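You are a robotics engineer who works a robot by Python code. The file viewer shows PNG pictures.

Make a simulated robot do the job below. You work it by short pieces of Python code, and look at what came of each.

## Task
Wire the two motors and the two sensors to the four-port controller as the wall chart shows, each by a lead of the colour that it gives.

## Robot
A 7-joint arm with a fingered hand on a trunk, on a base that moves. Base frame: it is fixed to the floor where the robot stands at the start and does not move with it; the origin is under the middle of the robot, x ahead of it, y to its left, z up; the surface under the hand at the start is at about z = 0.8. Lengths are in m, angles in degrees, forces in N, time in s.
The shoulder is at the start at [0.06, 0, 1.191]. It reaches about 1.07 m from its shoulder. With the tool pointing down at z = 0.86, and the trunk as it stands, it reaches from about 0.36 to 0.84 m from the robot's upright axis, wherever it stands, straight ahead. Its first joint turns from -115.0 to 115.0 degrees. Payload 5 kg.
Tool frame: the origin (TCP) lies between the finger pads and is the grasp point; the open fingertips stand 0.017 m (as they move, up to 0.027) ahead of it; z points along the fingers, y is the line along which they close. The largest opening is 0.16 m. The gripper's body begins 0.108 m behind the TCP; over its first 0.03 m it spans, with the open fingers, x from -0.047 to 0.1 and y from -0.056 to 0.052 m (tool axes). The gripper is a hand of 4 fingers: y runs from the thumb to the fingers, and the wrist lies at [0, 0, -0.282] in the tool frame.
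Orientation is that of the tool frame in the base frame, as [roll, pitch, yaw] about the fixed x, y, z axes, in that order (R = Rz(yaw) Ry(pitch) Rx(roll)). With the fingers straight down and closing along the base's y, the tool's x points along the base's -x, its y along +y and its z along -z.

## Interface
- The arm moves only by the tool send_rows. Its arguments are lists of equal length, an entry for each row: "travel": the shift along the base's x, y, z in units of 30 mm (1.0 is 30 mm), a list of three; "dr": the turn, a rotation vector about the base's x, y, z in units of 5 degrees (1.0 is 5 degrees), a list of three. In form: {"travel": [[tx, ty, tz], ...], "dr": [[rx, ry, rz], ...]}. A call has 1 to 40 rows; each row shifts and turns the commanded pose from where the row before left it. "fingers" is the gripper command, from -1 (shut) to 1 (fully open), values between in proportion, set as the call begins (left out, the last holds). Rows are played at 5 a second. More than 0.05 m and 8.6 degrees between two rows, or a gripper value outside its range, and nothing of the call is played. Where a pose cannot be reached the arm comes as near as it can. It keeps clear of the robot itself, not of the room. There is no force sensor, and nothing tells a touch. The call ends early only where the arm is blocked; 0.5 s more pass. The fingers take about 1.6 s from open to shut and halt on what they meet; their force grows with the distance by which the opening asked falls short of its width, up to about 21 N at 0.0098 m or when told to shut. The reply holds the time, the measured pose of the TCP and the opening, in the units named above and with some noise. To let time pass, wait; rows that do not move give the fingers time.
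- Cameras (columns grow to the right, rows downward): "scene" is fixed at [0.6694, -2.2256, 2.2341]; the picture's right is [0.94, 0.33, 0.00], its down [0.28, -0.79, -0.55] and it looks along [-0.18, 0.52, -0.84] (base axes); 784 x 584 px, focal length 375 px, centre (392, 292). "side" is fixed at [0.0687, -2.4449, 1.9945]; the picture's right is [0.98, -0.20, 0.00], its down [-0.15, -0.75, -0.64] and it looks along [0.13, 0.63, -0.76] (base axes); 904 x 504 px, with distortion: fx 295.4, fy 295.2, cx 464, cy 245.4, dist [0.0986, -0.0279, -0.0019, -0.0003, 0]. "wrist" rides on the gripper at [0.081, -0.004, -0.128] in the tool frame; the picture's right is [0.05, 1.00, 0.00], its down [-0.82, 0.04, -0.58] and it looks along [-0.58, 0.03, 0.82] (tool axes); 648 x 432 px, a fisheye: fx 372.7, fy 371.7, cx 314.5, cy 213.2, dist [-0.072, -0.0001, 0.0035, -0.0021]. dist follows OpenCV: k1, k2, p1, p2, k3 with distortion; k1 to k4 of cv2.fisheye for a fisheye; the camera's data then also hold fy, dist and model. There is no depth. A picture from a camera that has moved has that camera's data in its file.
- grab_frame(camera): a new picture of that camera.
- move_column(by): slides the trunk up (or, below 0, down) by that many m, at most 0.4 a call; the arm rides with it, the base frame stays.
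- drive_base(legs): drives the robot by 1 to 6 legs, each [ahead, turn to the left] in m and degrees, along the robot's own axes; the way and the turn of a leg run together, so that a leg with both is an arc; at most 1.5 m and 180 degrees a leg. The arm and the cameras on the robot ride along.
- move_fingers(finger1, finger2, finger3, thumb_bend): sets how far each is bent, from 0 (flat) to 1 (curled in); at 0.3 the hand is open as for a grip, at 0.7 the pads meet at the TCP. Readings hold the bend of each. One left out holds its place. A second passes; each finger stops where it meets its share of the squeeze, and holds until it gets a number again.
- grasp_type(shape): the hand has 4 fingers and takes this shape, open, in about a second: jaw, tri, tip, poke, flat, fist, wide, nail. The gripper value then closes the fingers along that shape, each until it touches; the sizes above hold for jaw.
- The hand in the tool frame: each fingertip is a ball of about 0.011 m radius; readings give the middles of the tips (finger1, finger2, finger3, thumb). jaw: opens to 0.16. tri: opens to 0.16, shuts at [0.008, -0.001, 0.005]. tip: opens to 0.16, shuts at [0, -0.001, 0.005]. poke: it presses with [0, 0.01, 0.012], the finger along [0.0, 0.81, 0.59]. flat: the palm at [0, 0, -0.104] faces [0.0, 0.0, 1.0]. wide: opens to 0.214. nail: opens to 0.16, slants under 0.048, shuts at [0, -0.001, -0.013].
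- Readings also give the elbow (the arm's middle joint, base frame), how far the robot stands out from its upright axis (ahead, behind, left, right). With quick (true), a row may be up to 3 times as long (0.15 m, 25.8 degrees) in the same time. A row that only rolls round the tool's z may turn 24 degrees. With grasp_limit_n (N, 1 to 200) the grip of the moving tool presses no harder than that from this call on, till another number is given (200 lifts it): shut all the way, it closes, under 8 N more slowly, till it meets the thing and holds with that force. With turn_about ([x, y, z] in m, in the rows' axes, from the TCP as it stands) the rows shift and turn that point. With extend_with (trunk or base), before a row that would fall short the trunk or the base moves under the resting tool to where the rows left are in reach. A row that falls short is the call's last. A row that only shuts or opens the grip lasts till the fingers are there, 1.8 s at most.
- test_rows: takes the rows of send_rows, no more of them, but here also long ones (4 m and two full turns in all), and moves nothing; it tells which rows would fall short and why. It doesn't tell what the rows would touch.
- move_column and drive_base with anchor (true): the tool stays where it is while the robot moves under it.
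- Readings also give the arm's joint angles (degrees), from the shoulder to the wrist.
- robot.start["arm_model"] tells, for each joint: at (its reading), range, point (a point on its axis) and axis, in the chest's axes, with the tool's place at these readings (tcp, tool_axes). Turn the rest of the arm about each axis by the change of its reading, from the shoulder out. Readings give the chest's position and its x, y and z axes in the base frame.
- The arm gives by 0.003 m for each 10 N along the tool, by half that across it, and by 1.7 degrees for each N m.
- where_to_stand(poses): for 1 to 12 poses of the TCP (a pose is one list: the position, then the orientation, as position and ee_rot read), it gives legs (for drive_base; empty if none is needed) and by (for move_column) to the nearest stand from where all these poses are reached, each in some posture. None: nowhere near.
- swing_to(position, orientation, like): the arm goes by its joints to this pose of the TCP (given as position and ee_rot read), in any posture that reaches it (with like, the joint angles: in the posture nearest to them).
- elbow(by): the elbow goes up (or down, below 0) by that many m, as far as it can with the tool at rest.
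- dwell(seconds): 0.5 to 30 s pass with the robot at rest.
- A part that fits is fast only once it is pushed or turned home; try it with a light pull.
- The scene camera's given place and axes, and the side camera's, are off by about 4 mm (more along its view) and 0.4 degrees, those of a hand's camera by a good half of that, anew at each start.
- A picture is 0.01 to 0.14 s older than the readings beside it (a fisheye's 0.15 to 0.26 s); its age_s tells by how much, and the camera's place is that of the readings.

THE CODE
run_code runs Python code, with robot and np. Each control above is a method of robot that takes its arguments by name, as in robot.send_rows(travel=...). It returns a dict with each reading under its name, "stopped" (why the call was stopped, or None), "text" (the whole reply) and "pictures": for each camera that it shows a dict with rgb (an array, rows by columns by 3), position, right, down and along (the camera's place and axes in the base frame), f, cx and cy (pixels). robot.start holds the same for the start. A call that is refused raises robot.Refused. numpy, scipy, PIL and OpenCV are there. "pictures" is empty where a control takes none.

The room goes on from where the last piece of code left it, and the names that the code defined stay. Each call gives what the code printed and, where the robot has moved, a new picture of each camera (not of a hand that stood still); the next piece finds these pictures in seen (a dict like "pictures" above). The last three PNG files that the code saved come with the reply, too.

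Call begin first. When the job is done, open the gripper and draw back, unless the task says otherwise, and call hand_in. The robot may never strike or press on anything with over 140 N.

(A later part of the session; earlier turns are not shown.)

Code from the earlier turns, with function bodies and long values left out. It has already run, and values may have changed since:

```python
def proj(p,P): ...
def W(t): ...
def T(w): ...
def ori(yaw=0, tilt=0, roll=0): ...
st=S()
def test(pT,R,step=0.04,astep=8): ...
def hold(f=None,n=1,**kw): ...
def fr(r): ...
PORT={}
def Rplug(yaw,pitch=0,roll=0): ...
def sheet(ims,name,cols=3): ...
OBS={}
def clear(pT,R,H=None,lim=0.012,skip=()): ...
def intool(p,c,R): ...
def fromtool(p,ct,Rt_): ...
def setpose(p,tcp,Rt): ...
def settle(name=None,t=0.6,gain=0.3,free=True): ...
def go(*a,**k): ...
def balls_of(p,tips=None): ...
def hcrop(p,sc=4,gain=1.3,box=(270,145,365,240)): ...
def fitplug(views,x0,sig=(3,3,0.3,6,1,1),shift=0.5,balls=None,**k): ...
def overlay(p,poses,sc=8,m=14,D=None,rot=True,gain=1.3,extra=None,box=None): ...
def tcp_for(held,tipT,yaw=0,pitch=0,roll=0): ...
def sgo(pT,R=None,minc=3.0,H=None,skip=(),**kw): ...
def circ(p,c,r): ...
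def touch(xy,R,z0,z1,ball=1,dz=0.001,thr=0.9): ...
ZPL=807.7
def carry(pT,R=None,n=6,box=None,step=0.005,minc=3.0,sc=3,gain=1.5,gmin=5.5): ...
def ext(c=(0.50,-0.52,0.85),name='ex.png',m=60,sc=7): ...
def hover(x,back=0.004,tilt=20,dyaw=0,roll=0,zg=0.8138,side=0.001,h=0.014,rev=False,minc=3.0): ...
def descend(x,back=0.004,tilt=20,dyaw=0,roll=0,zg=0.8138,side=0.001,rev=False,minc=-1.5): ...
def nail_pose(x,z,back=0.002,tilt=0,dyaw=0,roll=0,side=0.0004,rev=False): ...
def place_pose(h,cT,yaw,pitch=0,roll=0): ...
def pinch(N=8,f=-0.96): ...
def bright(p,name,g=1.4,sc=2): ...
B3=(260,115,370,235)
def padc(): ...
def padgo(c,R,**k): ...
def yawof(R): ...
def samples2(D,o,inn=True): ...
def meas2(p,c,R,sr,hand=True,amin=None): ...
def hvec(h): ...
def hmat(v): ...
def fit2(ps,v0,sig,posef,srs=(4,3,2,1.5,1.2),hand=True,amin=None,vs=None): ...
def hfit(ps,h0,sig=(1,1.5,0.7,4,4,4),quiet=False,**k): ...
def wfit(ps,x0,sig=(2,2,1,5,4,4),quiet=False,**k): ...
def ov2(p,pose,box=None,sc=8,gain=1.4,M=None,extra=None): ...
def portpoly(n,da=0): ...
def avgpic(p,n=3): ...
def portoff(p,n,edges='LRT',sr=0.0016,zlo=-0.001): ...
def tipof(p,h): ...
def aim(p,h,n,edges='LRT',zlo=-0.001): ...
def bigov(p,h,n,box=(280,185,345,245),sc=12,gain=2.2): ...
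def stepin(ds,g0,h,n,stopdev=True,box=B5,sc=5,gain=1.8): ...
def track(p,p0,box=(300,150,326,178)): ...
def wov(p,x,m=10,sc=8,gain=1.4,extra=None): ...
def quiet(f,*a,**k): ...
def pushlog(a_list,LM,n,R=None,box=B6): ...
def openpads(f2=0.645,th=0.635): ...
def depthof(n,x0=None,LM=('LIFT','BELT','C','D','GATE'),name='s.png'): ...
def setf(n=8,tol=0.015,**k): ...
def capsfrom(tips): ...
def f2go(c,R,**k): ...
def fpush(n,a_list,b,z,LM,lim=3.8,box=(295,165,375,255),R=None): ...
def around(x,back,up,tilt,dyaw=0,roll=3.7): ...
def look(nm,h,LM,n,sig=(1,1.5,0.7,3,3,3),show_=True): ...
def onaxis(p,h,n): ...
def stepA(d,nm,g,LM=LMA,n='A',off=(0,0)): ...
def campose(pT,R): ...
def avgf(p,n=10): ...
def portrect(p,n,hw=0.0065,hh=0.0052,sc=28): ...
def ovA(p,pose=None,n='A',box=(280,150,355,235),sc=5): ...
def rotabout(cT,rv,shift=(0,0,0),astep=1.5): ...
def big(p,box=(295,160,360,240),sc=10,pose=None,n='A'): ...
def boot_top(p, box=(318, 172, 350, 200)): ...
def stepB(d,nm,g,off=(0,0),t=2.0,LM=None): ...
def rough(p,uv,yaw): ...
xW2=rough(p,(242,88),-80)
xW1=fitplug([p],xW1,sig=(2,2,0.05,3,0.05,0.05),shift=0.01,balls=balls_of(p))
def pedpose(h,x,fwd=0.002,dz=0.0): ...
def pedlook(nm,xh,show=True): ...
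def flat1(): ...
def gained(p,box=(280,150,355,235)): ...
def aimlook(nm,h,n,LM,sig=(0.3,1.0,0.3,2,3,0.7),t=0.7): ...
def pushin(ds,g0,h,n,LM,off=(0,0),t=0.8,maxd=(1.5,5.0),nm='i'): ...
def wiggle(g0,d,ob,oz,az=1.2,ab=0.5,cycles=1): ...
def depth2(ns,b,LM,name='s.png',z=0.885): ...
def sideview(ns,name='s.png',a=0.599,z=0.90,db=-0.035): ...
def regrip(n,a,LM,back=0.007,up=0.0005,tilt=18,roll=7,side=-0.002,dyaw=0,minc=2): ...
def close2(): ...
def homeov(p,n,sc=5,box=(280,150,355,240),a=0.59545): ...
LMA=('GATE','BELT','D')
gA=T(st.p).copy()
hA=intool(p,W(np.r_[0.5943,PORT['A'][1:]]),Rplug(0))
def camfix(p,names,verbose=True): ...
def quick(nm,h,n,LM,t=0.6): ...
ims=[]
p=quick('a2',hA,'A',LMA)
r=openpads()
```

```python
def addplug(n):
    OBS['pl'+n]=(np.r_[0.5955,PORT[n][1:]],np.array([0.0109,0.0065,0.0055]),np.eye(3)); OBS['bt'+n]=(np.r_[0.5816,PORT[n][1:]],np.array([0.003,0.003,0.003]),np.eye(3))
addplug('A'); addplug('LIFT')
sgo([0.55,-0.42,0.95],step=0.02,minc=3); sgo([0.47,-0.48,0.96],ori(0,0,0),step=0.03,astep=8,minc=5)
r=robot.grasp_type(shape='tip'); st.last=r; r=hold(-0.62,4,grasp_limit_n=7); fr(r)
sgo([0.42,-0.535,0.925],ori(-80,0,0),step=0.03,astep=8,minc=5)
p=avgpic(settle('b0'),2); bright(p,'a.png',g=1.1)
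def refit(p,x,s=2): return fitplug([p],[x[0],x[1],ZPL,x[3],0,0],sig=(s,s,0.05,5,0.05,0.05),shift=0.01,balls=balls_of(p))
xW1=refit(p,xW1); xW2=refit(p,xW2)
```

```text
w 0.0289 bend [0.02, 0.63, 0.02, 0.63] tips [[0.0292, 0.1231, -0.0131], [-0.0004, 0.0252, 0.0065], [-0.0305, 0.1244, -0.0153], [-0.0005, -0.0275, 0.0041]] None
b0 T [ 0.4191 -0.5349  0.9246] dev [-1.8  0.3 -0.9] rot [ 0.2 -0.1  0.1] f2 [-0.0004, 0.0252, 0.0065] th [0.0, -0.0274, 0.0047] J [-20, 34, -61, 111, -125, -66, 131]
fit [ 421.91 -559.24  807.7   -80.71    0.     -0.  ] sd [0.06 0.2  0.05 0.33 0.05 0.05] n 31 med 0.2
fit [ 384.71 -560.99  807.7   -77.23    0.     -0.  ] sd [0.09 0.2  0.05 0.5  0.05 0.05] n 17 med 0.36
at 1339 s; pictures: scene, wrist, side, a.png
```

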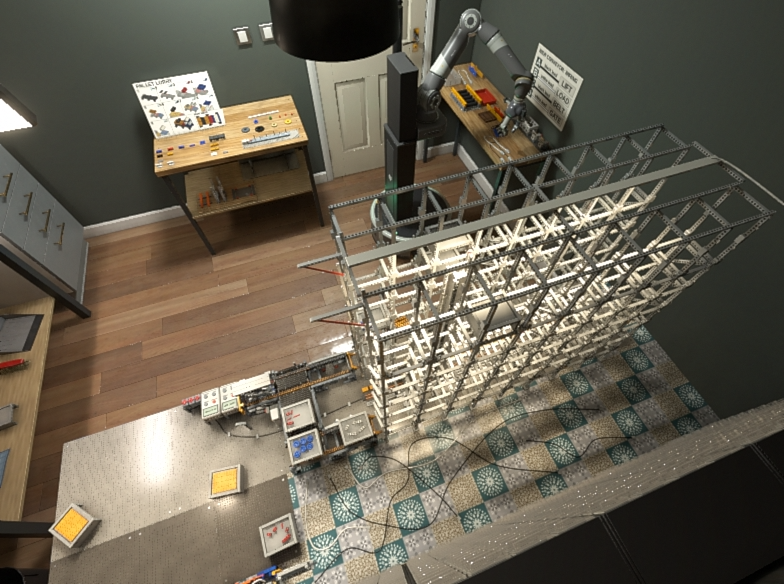

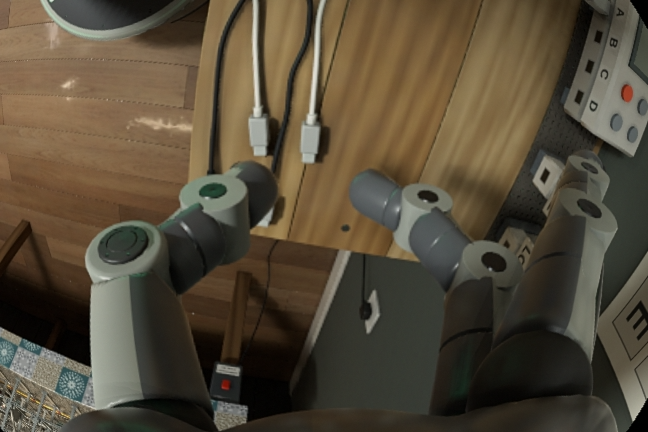

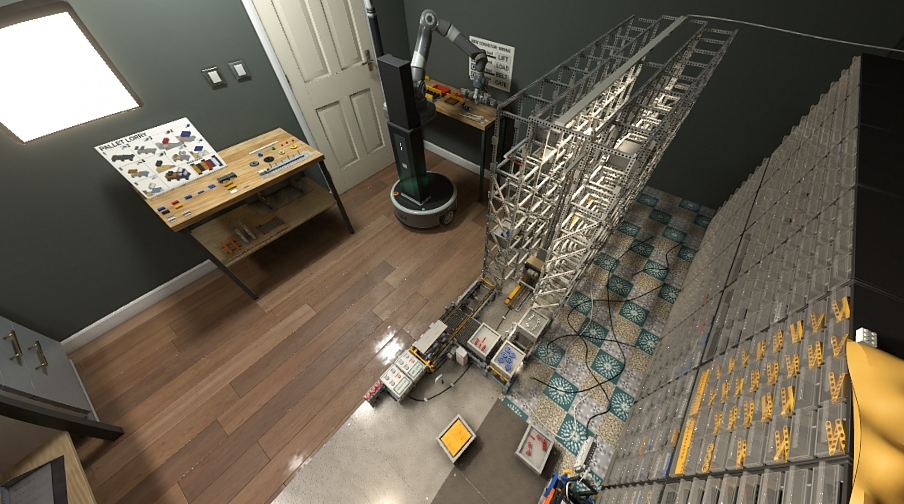

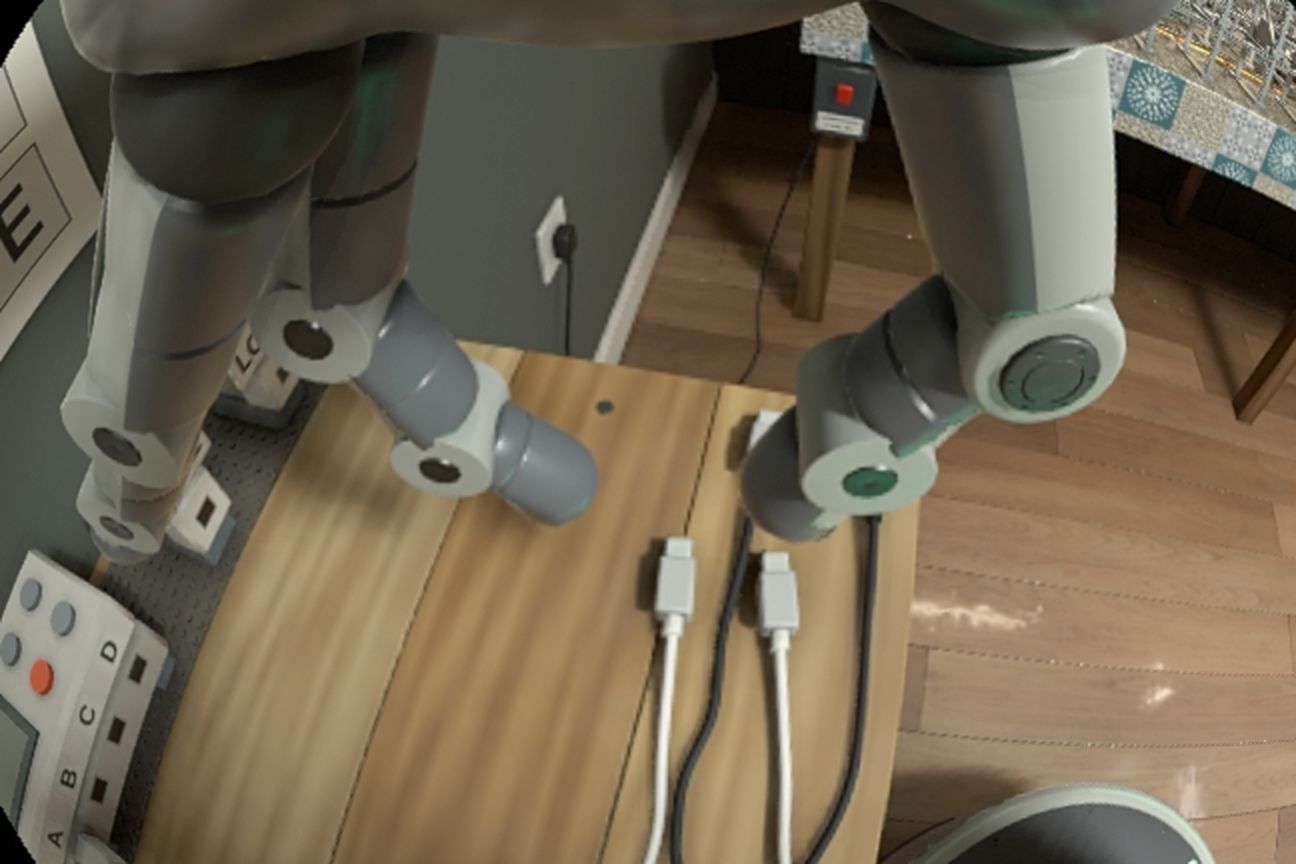

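```python
R=ori(-80,0,0); th=np.array(st.last['fingertips'][3]); yv=T(R[:,1]); 
def tipgo(k,cT,R,**kw): return sgo(np.asarray(cT)-T(R@np.array(st.last['fingertips'][k])),R,**kw)
c=np.array([(xW1[0]+xW2[0])/2000+0.0005,-0.5605,0.8205])
tipgo(3,c+[0,0,0.02],R,step=0.02); p=settle('n0'); tipgo(3,c,R,step=0.005); p=settle('n1',gain=0); ims=[hcrop(p,3,1.4,(220,120,400,260))]
for s in (0.012,0.026):
    tipgo(3,c+yv*s,R,step=0.003); p=settle('n2',gain=0); ims.append(hcrop(p,3,1.4,(220,120,400,260)))
tipgo(3,c+yv*0.020+[0,0,0.003],R,step=0.003); tipgo(3,c+yv*0.020+[0,0,0.03],R,step=0.01)
sheet(ims,'b.png',3)
p=settle('n3')
```

```text
n0 T [ 0.4298 -0.5558  0.8446] dev [-1.9 -0.1 -1.1] rot [ 0.2 -0.1  0.1] f2 [-0.0004, 0.0252, 0.0065] th [0.0, -0.0274, 0.0047] J [-11, 43, -52, 110, -119, -59, 122]
clear {'f2/table': 5.7, 'th/table': 5.5}
n1 T [ 0.4305 -0.555   0.8248] dev [-0.6  1.4 -0.8] rot [-0.2  0.1 -0.1] f2 [-0.0004, 0.0252, 0.0065] th [0.0, -0.0274, 0.0047] J [-11, 45, -51, 110, -118, -57, 121]
clear {'f2/table': 5.7, 'th/table': 5.5}
n2 T [ 0.4426 -0.5528  0.8256] dev [0.1 1.8 0.7] rot [-0.2  0.  -0.1] f2 [-0.0004, 0.0252, 0.0065] th [0.0, -0.0274, 0.0047] J [-11, 46, -51, 108, -118, -58, 122]
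clear {'f2/table': 5.7, 'th/table': 5.5}
n2 T [ 0.4565 -0.5503  0.8252] dev [0.2 1.8 0. ] rot [-0.2  0.1 -0.1] f2 [-0.0004, 0.0252, 0.0065] th [0.0001, -0.0282, 0.0042] J [-11, 47, -50, 106, -117, -59, 124]
clear {'f2/table': 5.7, 'th/table': 6.0}
clear {'th/table': 7.4}
n3 T [ 0.451  -0.5517  0.8562] dev [0.1 1.1 0.7] rot [-0.2  0.1 -0.1] f2 [-0.0004, 0.0252, 0.0065] th [0.0001, -0.0278, 0.0053] J [-13, 44, -53, 106, -119, -62, 126]
at 1349 s; pictures: scene, wrist, side, b.png
```

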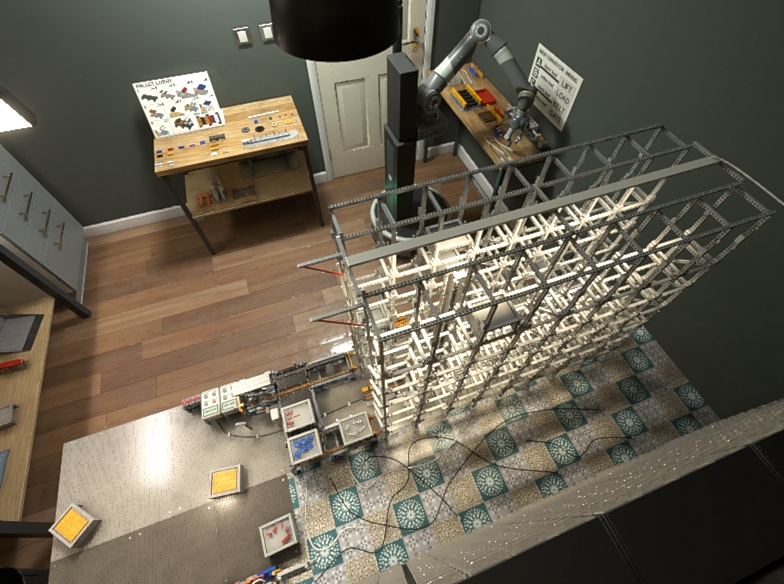

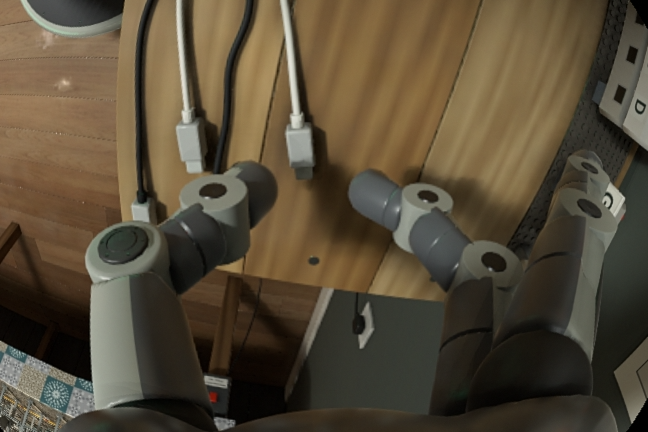

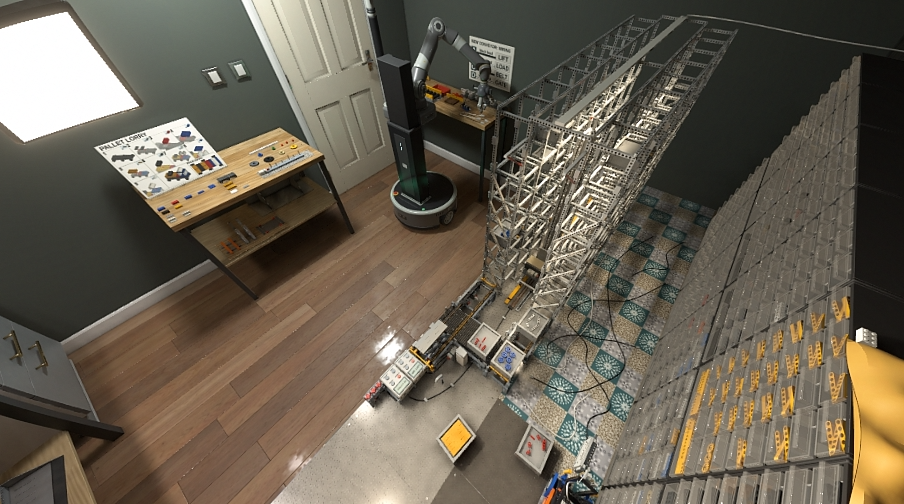

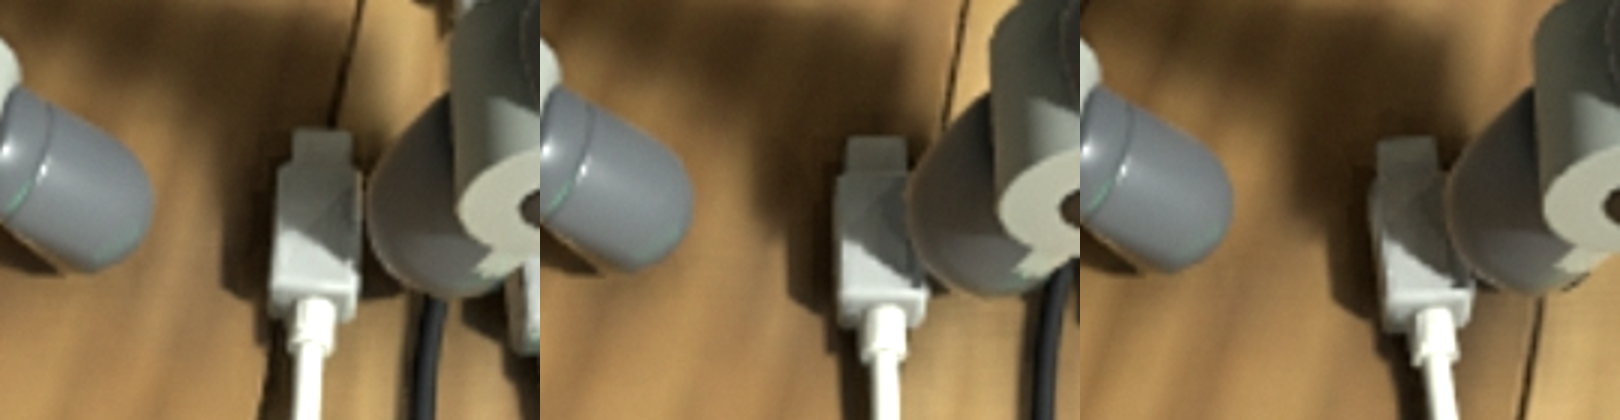

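```python
def pinch(N=8,f=-0.96):
    r=hold(f,1,grasp_limit_n=N); fr(r)
    st.last=robot.move_fingers(finger1=0,finger3=0); flat1()
def gapof(r=None):
    t=np.array((r or st.last)['fingertips']); return round((t[1,1]-t[3,1]-0.024)*1000,1)
def pick(x,back=0.006,dyaw=0,minc=2.5):
    hold(-0.70,3,grasp_limit_n=7)
    x,p=hover(x,back=back,tilt=0,zg=0.8135,dyaw=dyaw,minc=minc)
    x,p=descend(x,back=back,tilt=0,zg=0.8133,dyaw=dyaw,minc=-2.5)
    h0=intool(p,W(x[:3]/1000),Rplug(*x[3:])); print('before',np.round(hvec(h0),1)); ims=[hcrop(gained(p),4,1.0,B3)]
    pinch(7); p=quiet(settle,'g0',gain=0); ims.append(hcrop(gained(p),4,1.0,B3))
    if gapof()<5.5: print('MISSED'); sheet(ims,'a.png',4); return None
    ims+=carry(T(st.p)+[0,0,0.016],n=1,box=B3,sc=4,gain=1.5,minc=-2.5)
    p=avgpic(quiet(settle,'g1'),2); v=hvec(h0); h=hfit([gained(p)],hmat([v[0],0.5,11.3,0,0,0]),sig=(0.7,1.5,0.4,3,4,2))
    ims.append(ov2(gained(p),fromtool(p,*h),box=B3,sc=4,gain=1.0)); sheet(ims,'a.png',4); return h
xW1=rough(p,(300,147),-73)
h=pick(xW1,back=0.006)
```

```text
fit [ 443.53 -553.13  807.7   -71.45    0.     -0.  ] sd [0.07 0.17 0.05 0.34 0.05 0.05] n 20 med 0.38
hov T [ 0.4424 -0.5472  0.832 ] dev [-0.3 -0.2 -1. ] rot [-0.2  0.2 -0.3] f2 [0.0002, 0.023, 0.0058] th [-0.0002, -0.0252, 0.0036] J [-11, 44, -50, 109, -120, -57, 116]
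fit [ 443.65 -552.88  807.7   -71.29    0.     -0.  ] sd [0.06 0.13 0.05 0.22 0.05 0.05] n 31 med 0.23
clear {'f2/table': 4.5, 'th/table': 4.7}
clear {'f2/table': -0.5, 'th/table': -0.3}
dn T [ 0.4428 -0.5461  0.8186] dev [0.2 1.5 0.5] rot [-0.1  0.2  0.2] f2 [0.0002, 0.023, 0.0058] th [-0.0002, -0.0252, 0.0036] J [-10, 46, -49, 109, -119, -56, 114]
fit [ 444.03 -551.94  807.7   -71.92    0.     -0.  ] sd [0.05 0.12 0.05 0.21 0.05 0.05] n 31 med 0.18
before [-5.9 -0.7 10.9 -0.1 -0.9  0.2]
w 0.0101 bend [0.13, 0.68, 0.11, 0.68] tips [[0.03, 0.111, -0.0031], [0.0001, 0.015, 0.006], [-0.0294, 0.1139, -0.0074], [-0.0006, -0.0169, 0.0039]] None
w 0.1186 bend [0.1, 0.68, 0.04, 0.68] tips [[0.0291, 0.1133, -0.0045], [0.0001, 0.015, 0.006], [-0.03, 0.122, -0.0121], [-0.0006, -0.0169, 0.0039]] None
clear {'f2/table': -0.7, 'th/table': -0.6}
gaps [np.float64(7.9)] [0.0001 0.015  0.006 ] [-0.0006 -0.0169  0.0039]
hand xyz,pitch,yaw,roll [-6.17 -0.02 11.14  2.61  0.68  3.  ] sd [0.25 0.05 0.36 0.59 0.22 0.79] n 45 med 0.13
at 1364 s; pictures: scene, wrist, side, a.png
```

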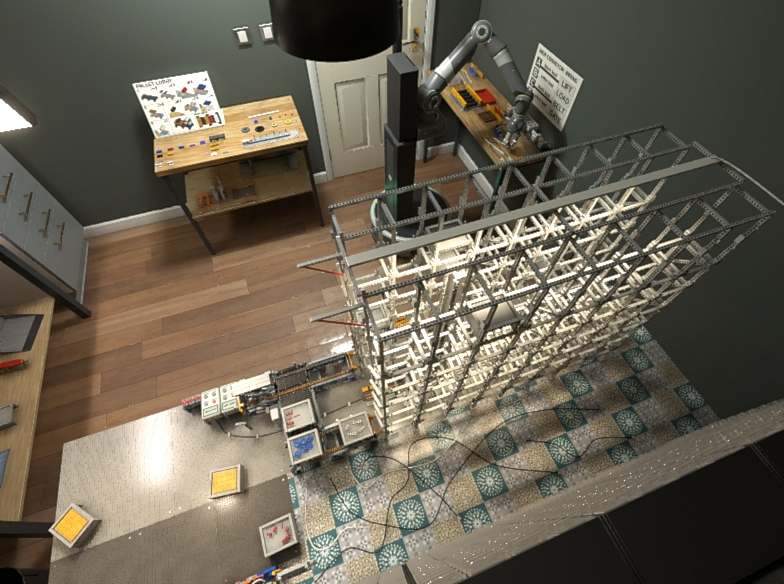

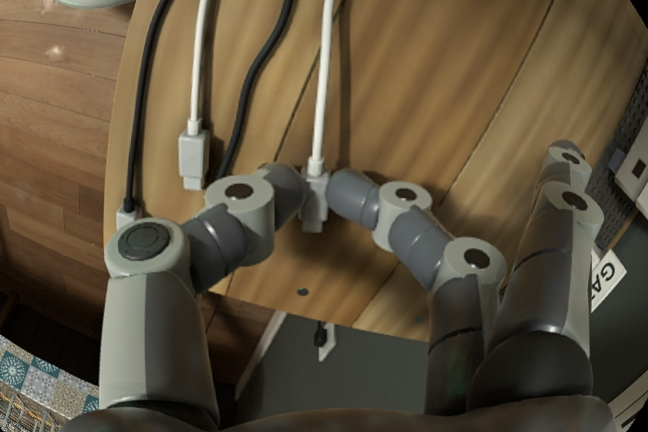

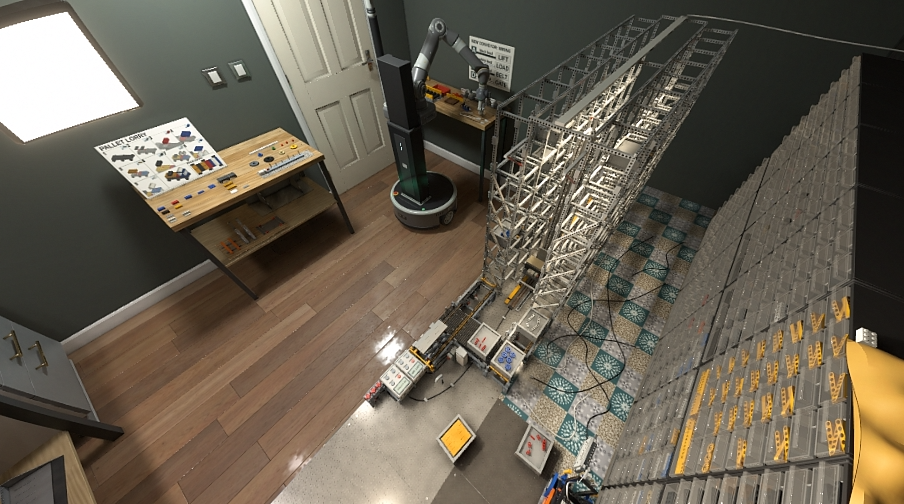

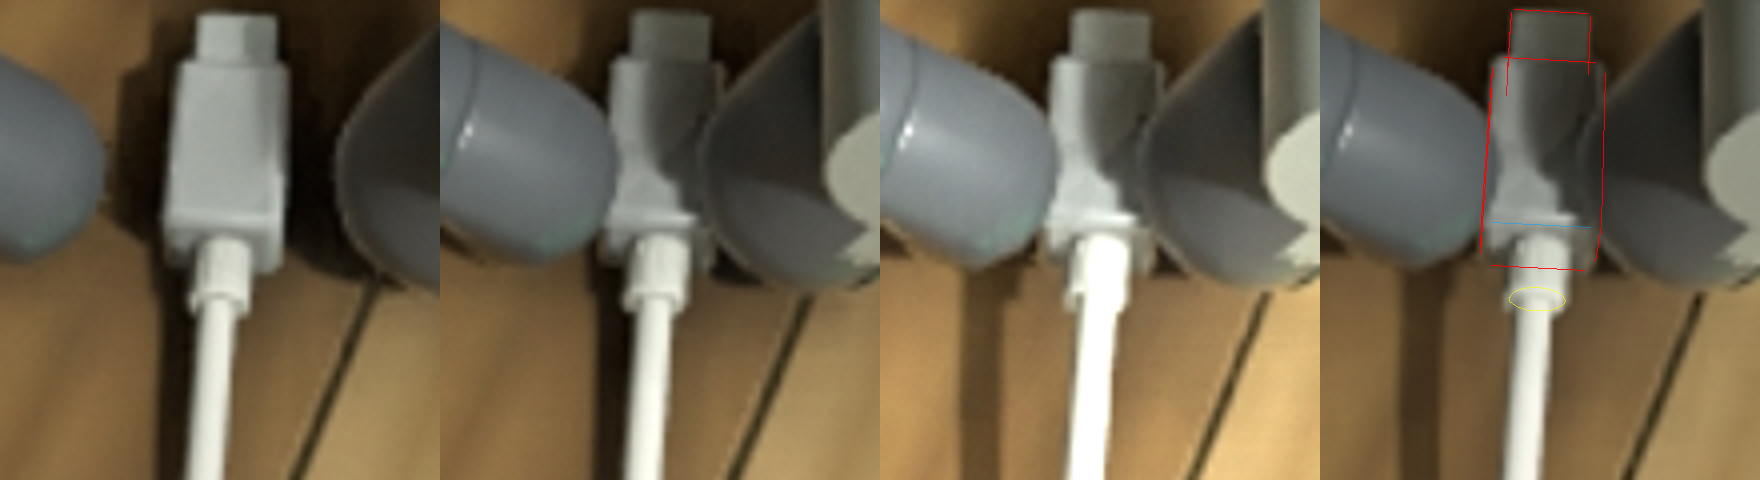

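```python
def overped(h,x):
    g,R=place_pose(h,[x[0]/1000,x[1]/1000,0.8188+0.046],x[3])
    carry(np.r_[T(st.p)[:2],max(T(st.p)[2],0.86)],n=1,box=B3); carry(g,R,n=3,box=B3,step=0.007)
    p=avgpic(quiet(settle,'g2'),2); h=hfit([gained(p)],h,sig=(0.5,1.5,0.3,3,4,1.5))
    x=fitplug([p],[x[0],x[1],ZPL,x[3],0,0],sig=(2.5,2.5,0.05,4,0.05,0.05),shift=0.01,balls=balls_of(p))
    sheet([overlay(gained(p),[(W(x[:3]/1000),Rplug(*x[3:])),fromtool(p,*h)],sc=6,box=(260,85,380,235),gain=1.0)],'b.png',1); return h,x
xK1=np.array([399.5,-622.,ZPL,-90,0,0])
h,xK1=overped(h,xK1)
```

```text
gaps [np.float64(7.9)] [0.0001 0.015  0.006 ] [-0.0006 -0.0169  0.0039]
gaps [np.float64(7.9), np.float64(7.9), np.float64(7.9)] [0.0001 0.015  0.006 ] [-0.0006 -0.0169  0.0039]
hand xyz,pitch,yaw,roll [-6.37  0.25 11.05  1.3  -0.15  3.26] sd [0.2  0.05 0.27 0.56 0.24 0.81] n 39 med 0.14
fit [ 399.18 -624.81  807.7   -91.25    0.      0.  ] sd [0.05 0.16 0.05 0.32 0.05 0.05] n 33 med 0.36
at 1370 s; pictures: scene, wrist, side, b.png
```

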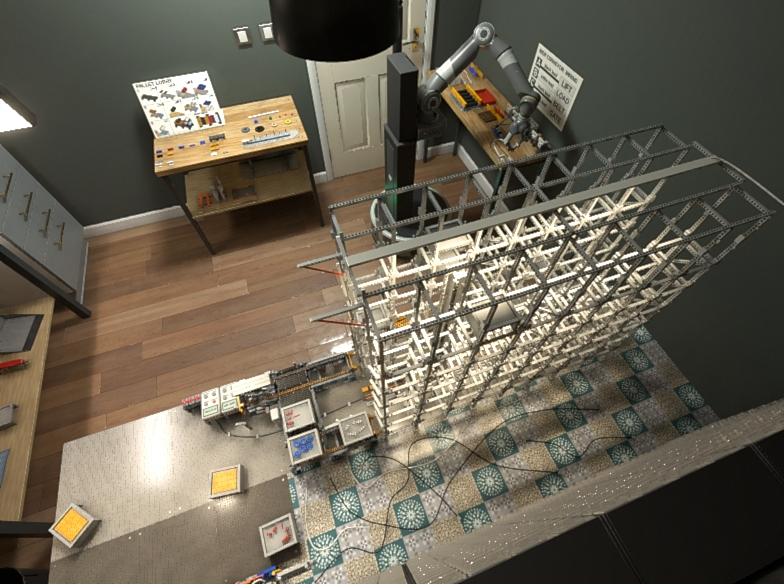

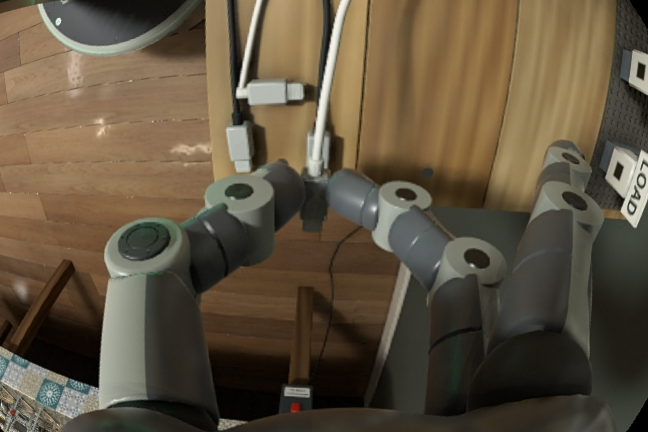

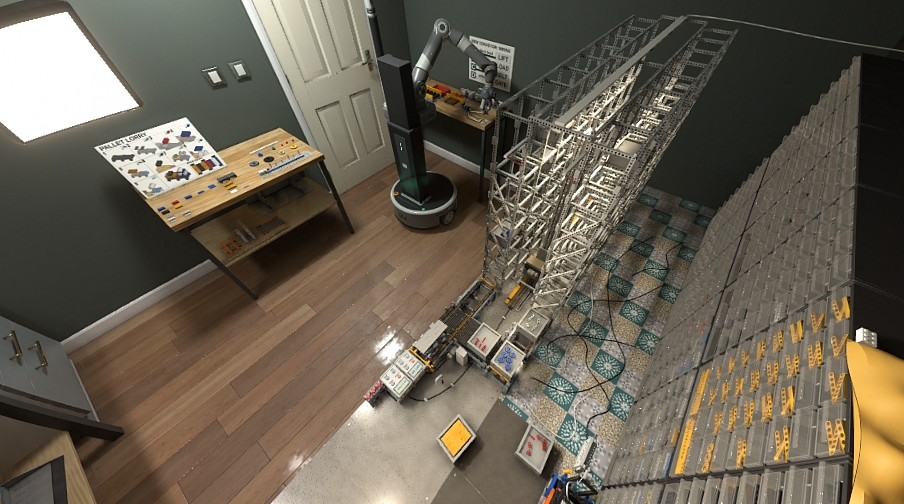

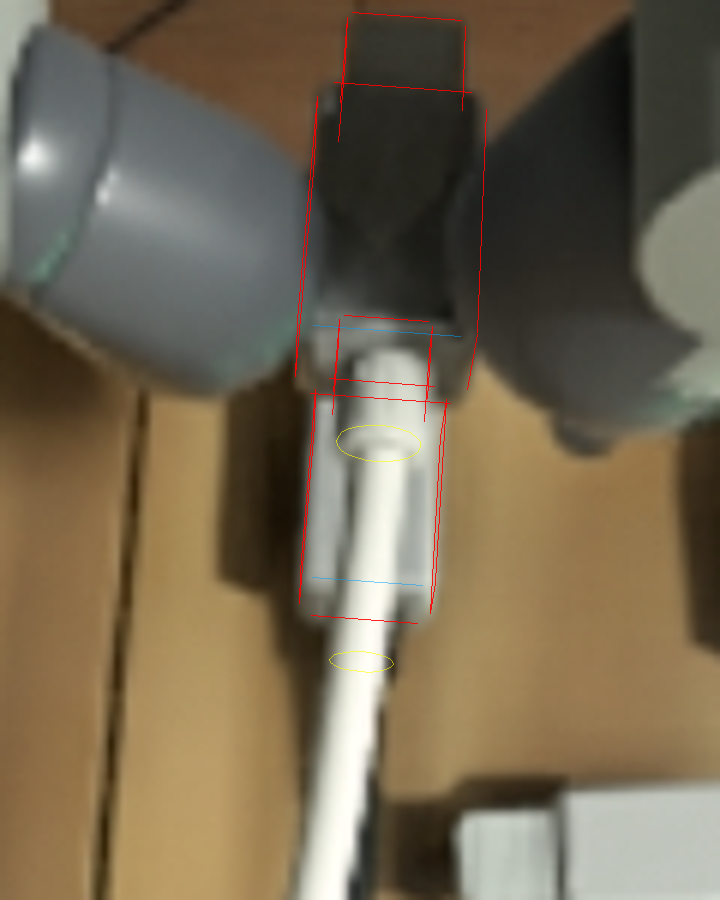

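```python
def deepen(h,x,tilt=18,roll=6,zend=0.8168,zped=818.3):
    g,R=pedpose(h,x,fwd=-hvec(h)[0]/1000-0.002,dz=(zped-818.3)/1000); dz=(zped-818.3)/1000
    carry(g+[0,0,0.004],R,n=2,box=B3,minc=-2); p=quiet(settle,'g3'); h=hfit([gained(p)],h,sig=(0.5,1.5,0.3,3,4,1.5),quiet=True)
    g,R=pedpose(h,x,fwd=-hvec(h)[0]/1000-0.002,dz=dz); xh=np.r_[T(W(g)+R@h[0])*1000,x[3],0,0]
    go(g+[0,0,0.001],R,step=0.001); go(g+[0,0,-0.003],R,step=0.001); c0=padc(); yw=yawof(R); ims=[]
    def lk():
        p=quiet(settle,'g6',gain=0,free=False); t=p['tips']; zs=[T(p['tcp']+p['Rt']@t[k])[2]*1000-zped+1.0 for k in (1,3)]
        xx=wfit([gained(p)],[xh[0],xh[1],zped-0.7,xh[3],0,0],sig=(1.5,2,0.3,4,3,2),quiet=True); hh=intool(p,W(xx[:3]/1000),Rplug(*xx[3:]))
        print('  give',np.round(p['dev'],1),'pads above',np.round(zs,1),'x',np.round(xx,1),'h',np.round(hvec(hh),1),'gap',gapof()); ims.append(ov2(gained(p),fromtool(p,*hh),box=B3,sc=4,gain=1.0)); return xx,hh
    for k,(tl,rl,z) in enumerate(((tilt/3,roll/3,0.8205),(2*tilt/3,2*roll/3,0.8195),(tilt,roll,max(zend,0.8185)),(tilt-6,roll,max(zend,0.8175)),(tilt+3,roll,zend),(tilt,roll,zend))):
        padgo([c0[0],c0[1],z+dz],ori(yw,tl,rl),step=0.001,astep=2,minc=-3)
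        if k in (0,2,5):
            xx,hh=lk()
            if abs(xx[4])>6 or abs(xx[5])>7 or gapof()<4: print('ODD'); sheet(ims,'a.png',4); return None
    padgo([c0[0],c0[1],zend+0.0035+dz],ori(yw,tilt,roll),step=0.001,minc=-3)
    carry(T(st.p)+[0,0,0.022],n=1,box=B3,gmin=2,minc=-3)
    p=avgpic(quiet(settle,'g8'),3); v=hvec(hh); v[5]=-roll; h=hfit([gained(p)],hmat(v),sig=(0.6,1.5,0.4,3,4,1.0)); ims.append(ov2(gained(p),fromtool(p,*h),box=B3,sc=4,gain=1.0))
    sheet(ims,'a.png',4); return h
h2=deepen(h,xK1)
```

```text
gaps [np.float64(7.9), np.float64(7.9)] [0.0001 0.015  0.006 ] [-0.0006 -0.0169  0.0039]
clear {'th/table': 6.0}
  give [-0.3  1.3  2.8] pads above [6.6 7.3] x [ 399.  -628.8  817.6  -90.7    2.7   -0.8] h [-6.6  0.  11.4 -3.2  0.2 -2.8] gap 6.5
clear {'th/table': 5.3, 'f2/table': 7.6}
clear {'f2/table': 7.0, 'th/table': 4.1}
  give [-0.7  1.3  1.4] pads above [4.1 3.1] x [ 399.1 -629.3  817.5  -88.4   -4.2   -0.4] h [ -6.5   0.5   9.7 -22.3   2.   -6.5] gap 4.2
clear {'f2/table': 6.0, 'th/table': 3.1}
clear {'f2/table': 5.3, 'th/table': 2.3}
clear {'f2/table': 6.3, 'th/table': 2.2}
  give [ 0.6  0.1 -0.1] pads above [ 2.  -0.1] x [ 399.8 -631.9  817.7  -94.5    1.4   -0.7] h [ -8.9   0.2   6.9 -16.4  -3.5  -7. ] gap 2.1
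ODD
at 1384 s; pictures: scene, wrist, side, a.png
```

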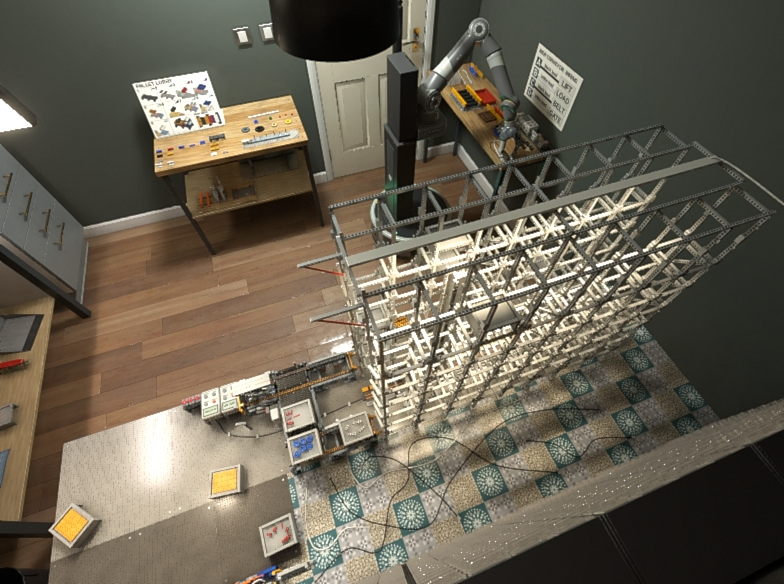

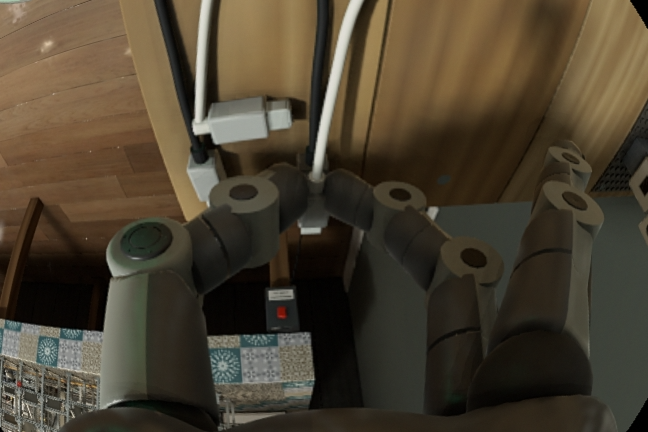

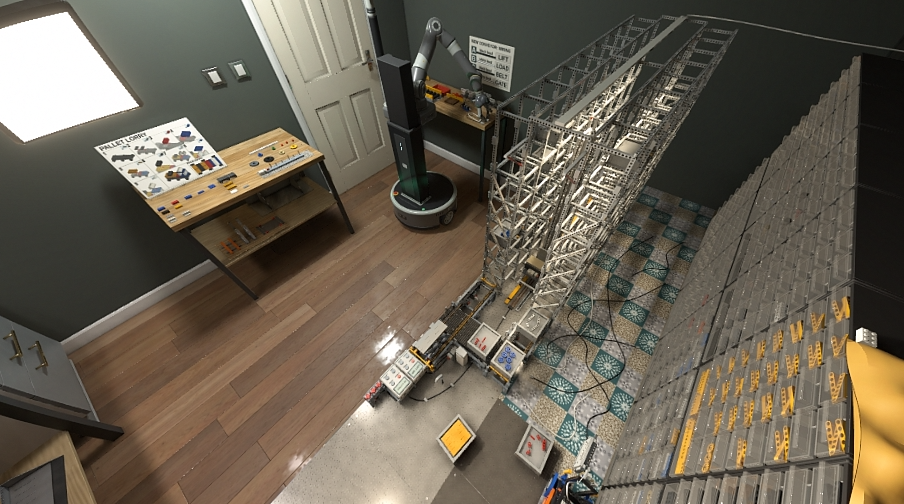

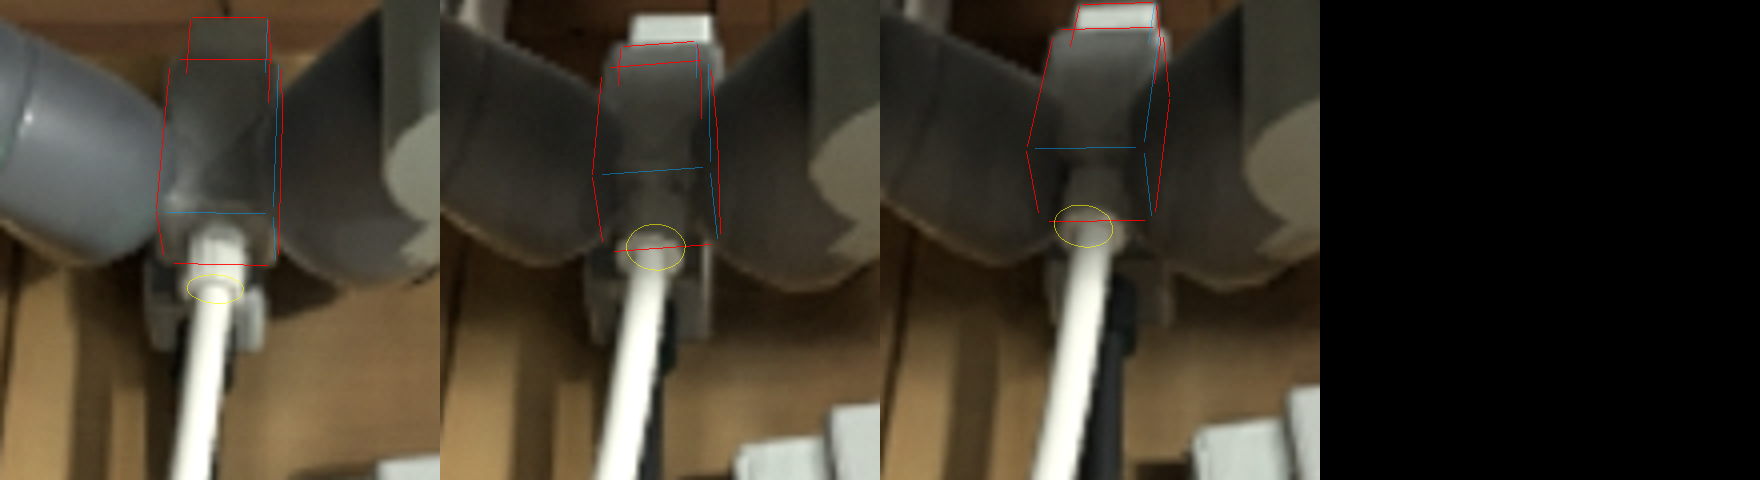

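```python
p=avgpic(quiet(settle,'g9',gain=0,free=False),4); fr(st.last)
q=dict(p); q['rgb']=np.clip((p['rgb']/255.*2.2)**0.8*255,0,255).astype(np.uint8)
xx=wfit([q],[399.8,-632,818.3,-94,0,0],sig=(1.5,2,0.4,4,3,2)); hh=intool(p,W(xx[:3]/1000),Rplug(*xx[3:])); print(np.round(hvec(hh),1))
sheet([hcrop(q,7,1.0,(265,130,365,250)),ov2(q,fromtool(p,*hh),box=(265,130,365,250),sc=7,gain=1.0)],'c.png',2)
```

```text
w 0.1161 bend [0.1, 0.7, 0.02, 0.68] tips [[0.0291, 0.1133, -0.0045], [0.0002, 0.0117, 0.0036], [-0.0298, 0.1233, -0.0155], [0.0001, -0.0144, 0.0029]] None
world abz,yaw,pitch,roll [ 399.91 -630.99  818.26  -94.65    1.95    0.32] sd [0.13 0.54 0.38 0.52 0.51 1.54] n 18 med 0.14
[ -8.2   0.3   6.2 -15.8  -3.6  -5.9]
at 1384 s; pictures: scene, wrist, side, c.png
```

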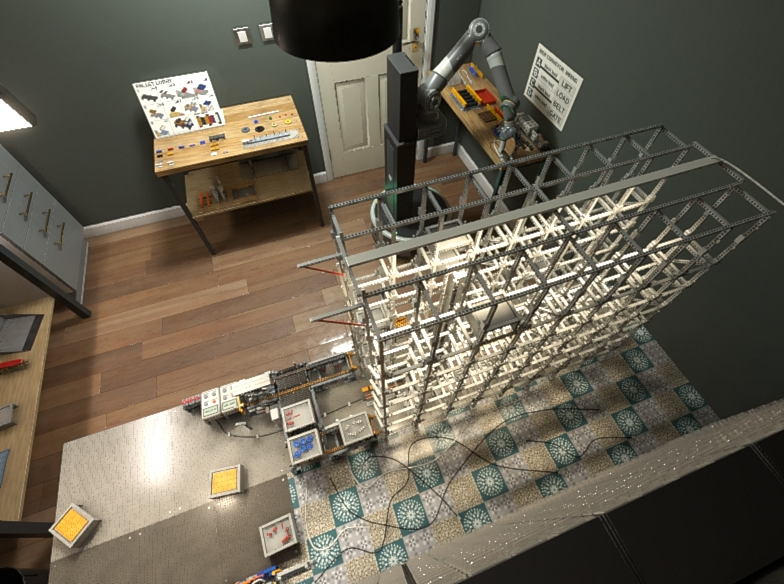

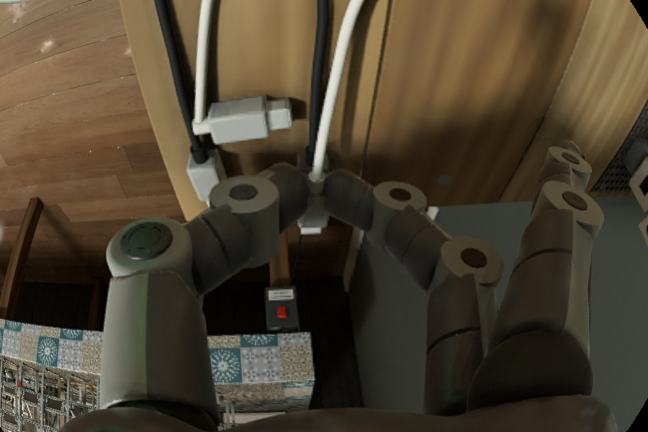

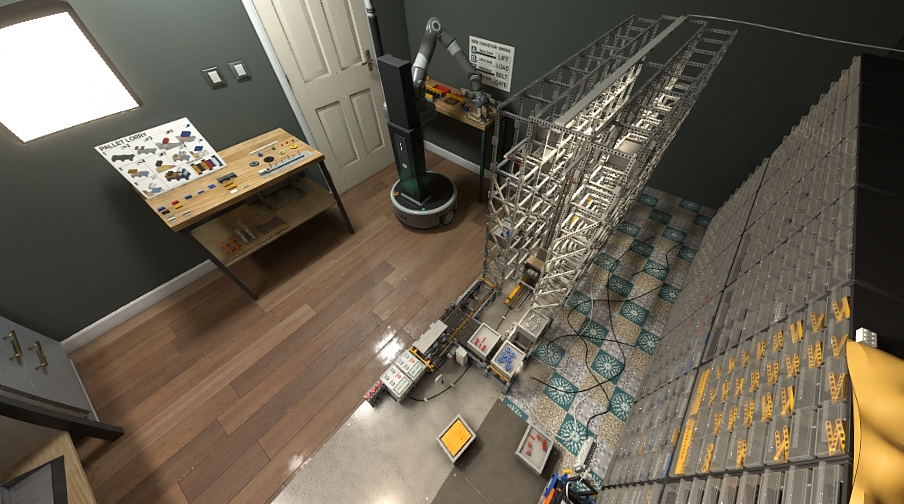

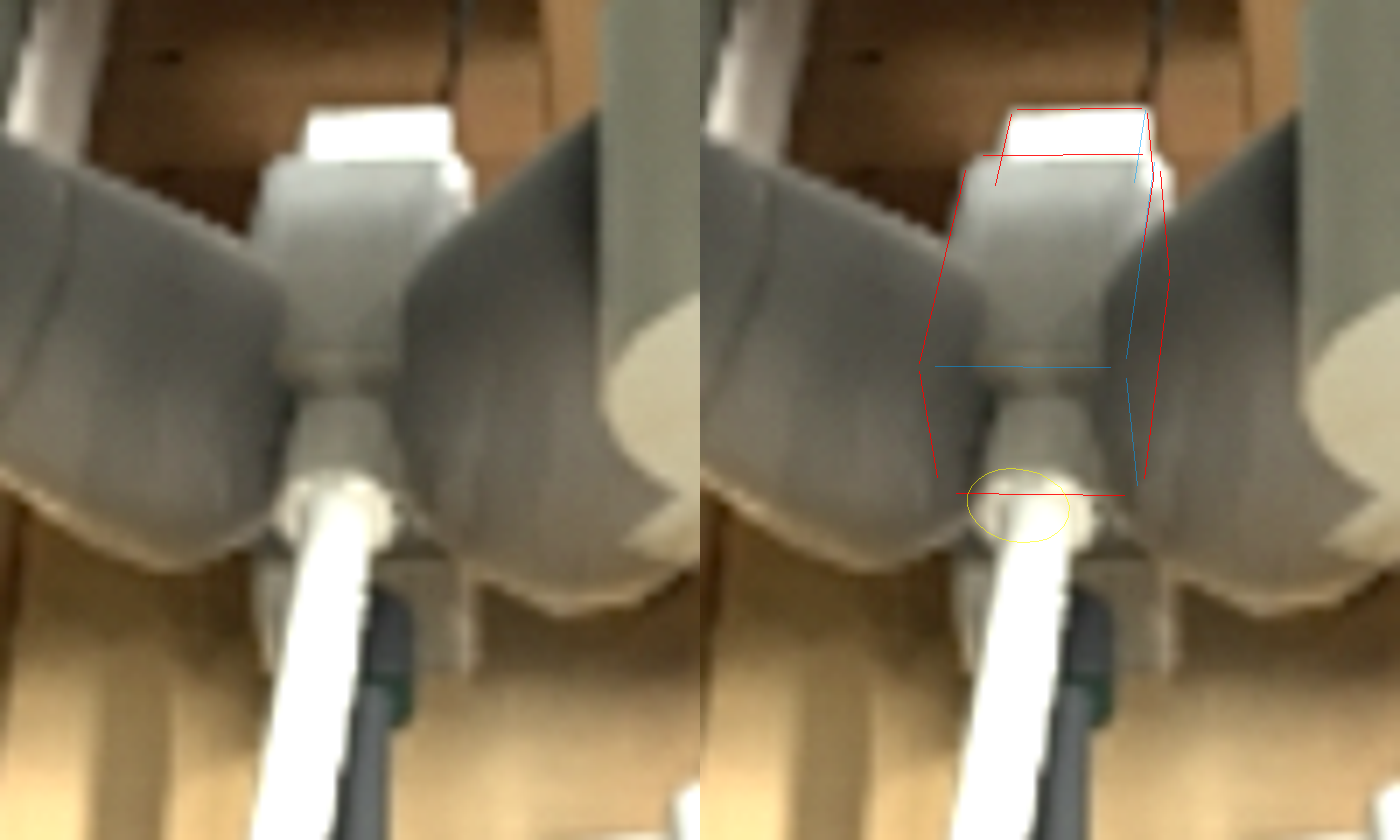

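```python
ims=carry(T(st.p)+[0,0,0.005],n=2,box=B3,sc=4,gain=2.2,gmin=0.5,minc=-3,step=0.002)
ims+=carry(T(st.p)+[0.01,0.01,0.025],n=2,box=B3,sc=4,gain=2.2,gmin=0.5)
p=avgpic(quiet(settle,'g8'),3); h=hfit([gained(p)],hh,sig=(0.6,1.5,0.4,3,4,1.0))
sheet(ims,'a.png',4)
tf=np.array(st.last['fingertips']); tf[0]=[0.03,0.126,-0.017]; tf[2]=[-0.03,0.126,-0.017]
for d in (-0.01,0,0.0095):
    g,R=tcp_for(h,PORT['LOAD']+[d,0,0]); print(d,clear(g,R,capsfrom(tf),lim=0.01))
print(test(g,R))
```

```text
clear {'f2/table': 6.3, 'th/table': 2.3}
gaps [np.float64(2.1), np.float64(2.1)] [0.0002 0.0117 0.0036] [ 0.0001 -0.0144  0.0029]
clear {'th/table': 7.3}
gaps [np.float64(2.1), np.float64(2.1)] [0.0002 0.0117 0.0036] [ 0.0001 -0.0144  0.0029]
hand xyz,pitch,yaw,roll [ -8.01   0.1    6.17 -18.63  -3.15  -5.9 ] sd [0.29 0.09 0.36 0.64 0.43 0.91] n 22 med 0.15
-0.01 {}
0 {'f3/ctrl': 4.8}
0.0095 {'f3/ctrl': -0.5, 'f3/buttons': 10.0, 'f3/GATElab': 7.6, 'f2/LOAD': 7.5, 'th/LOAD': 4.3, 'th/LOADlab': 8.7}
every row is in reach
fingertips at the last pose, as now bent (base frame): [[0.736, -0.031, 0.847], [0.827, -0.084, 0.838], [0.77, 0.011, 0.877], [0.844, -0.104, 0.836]]
at 1388 s; pictures: scene, wrist, side, a.png
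```

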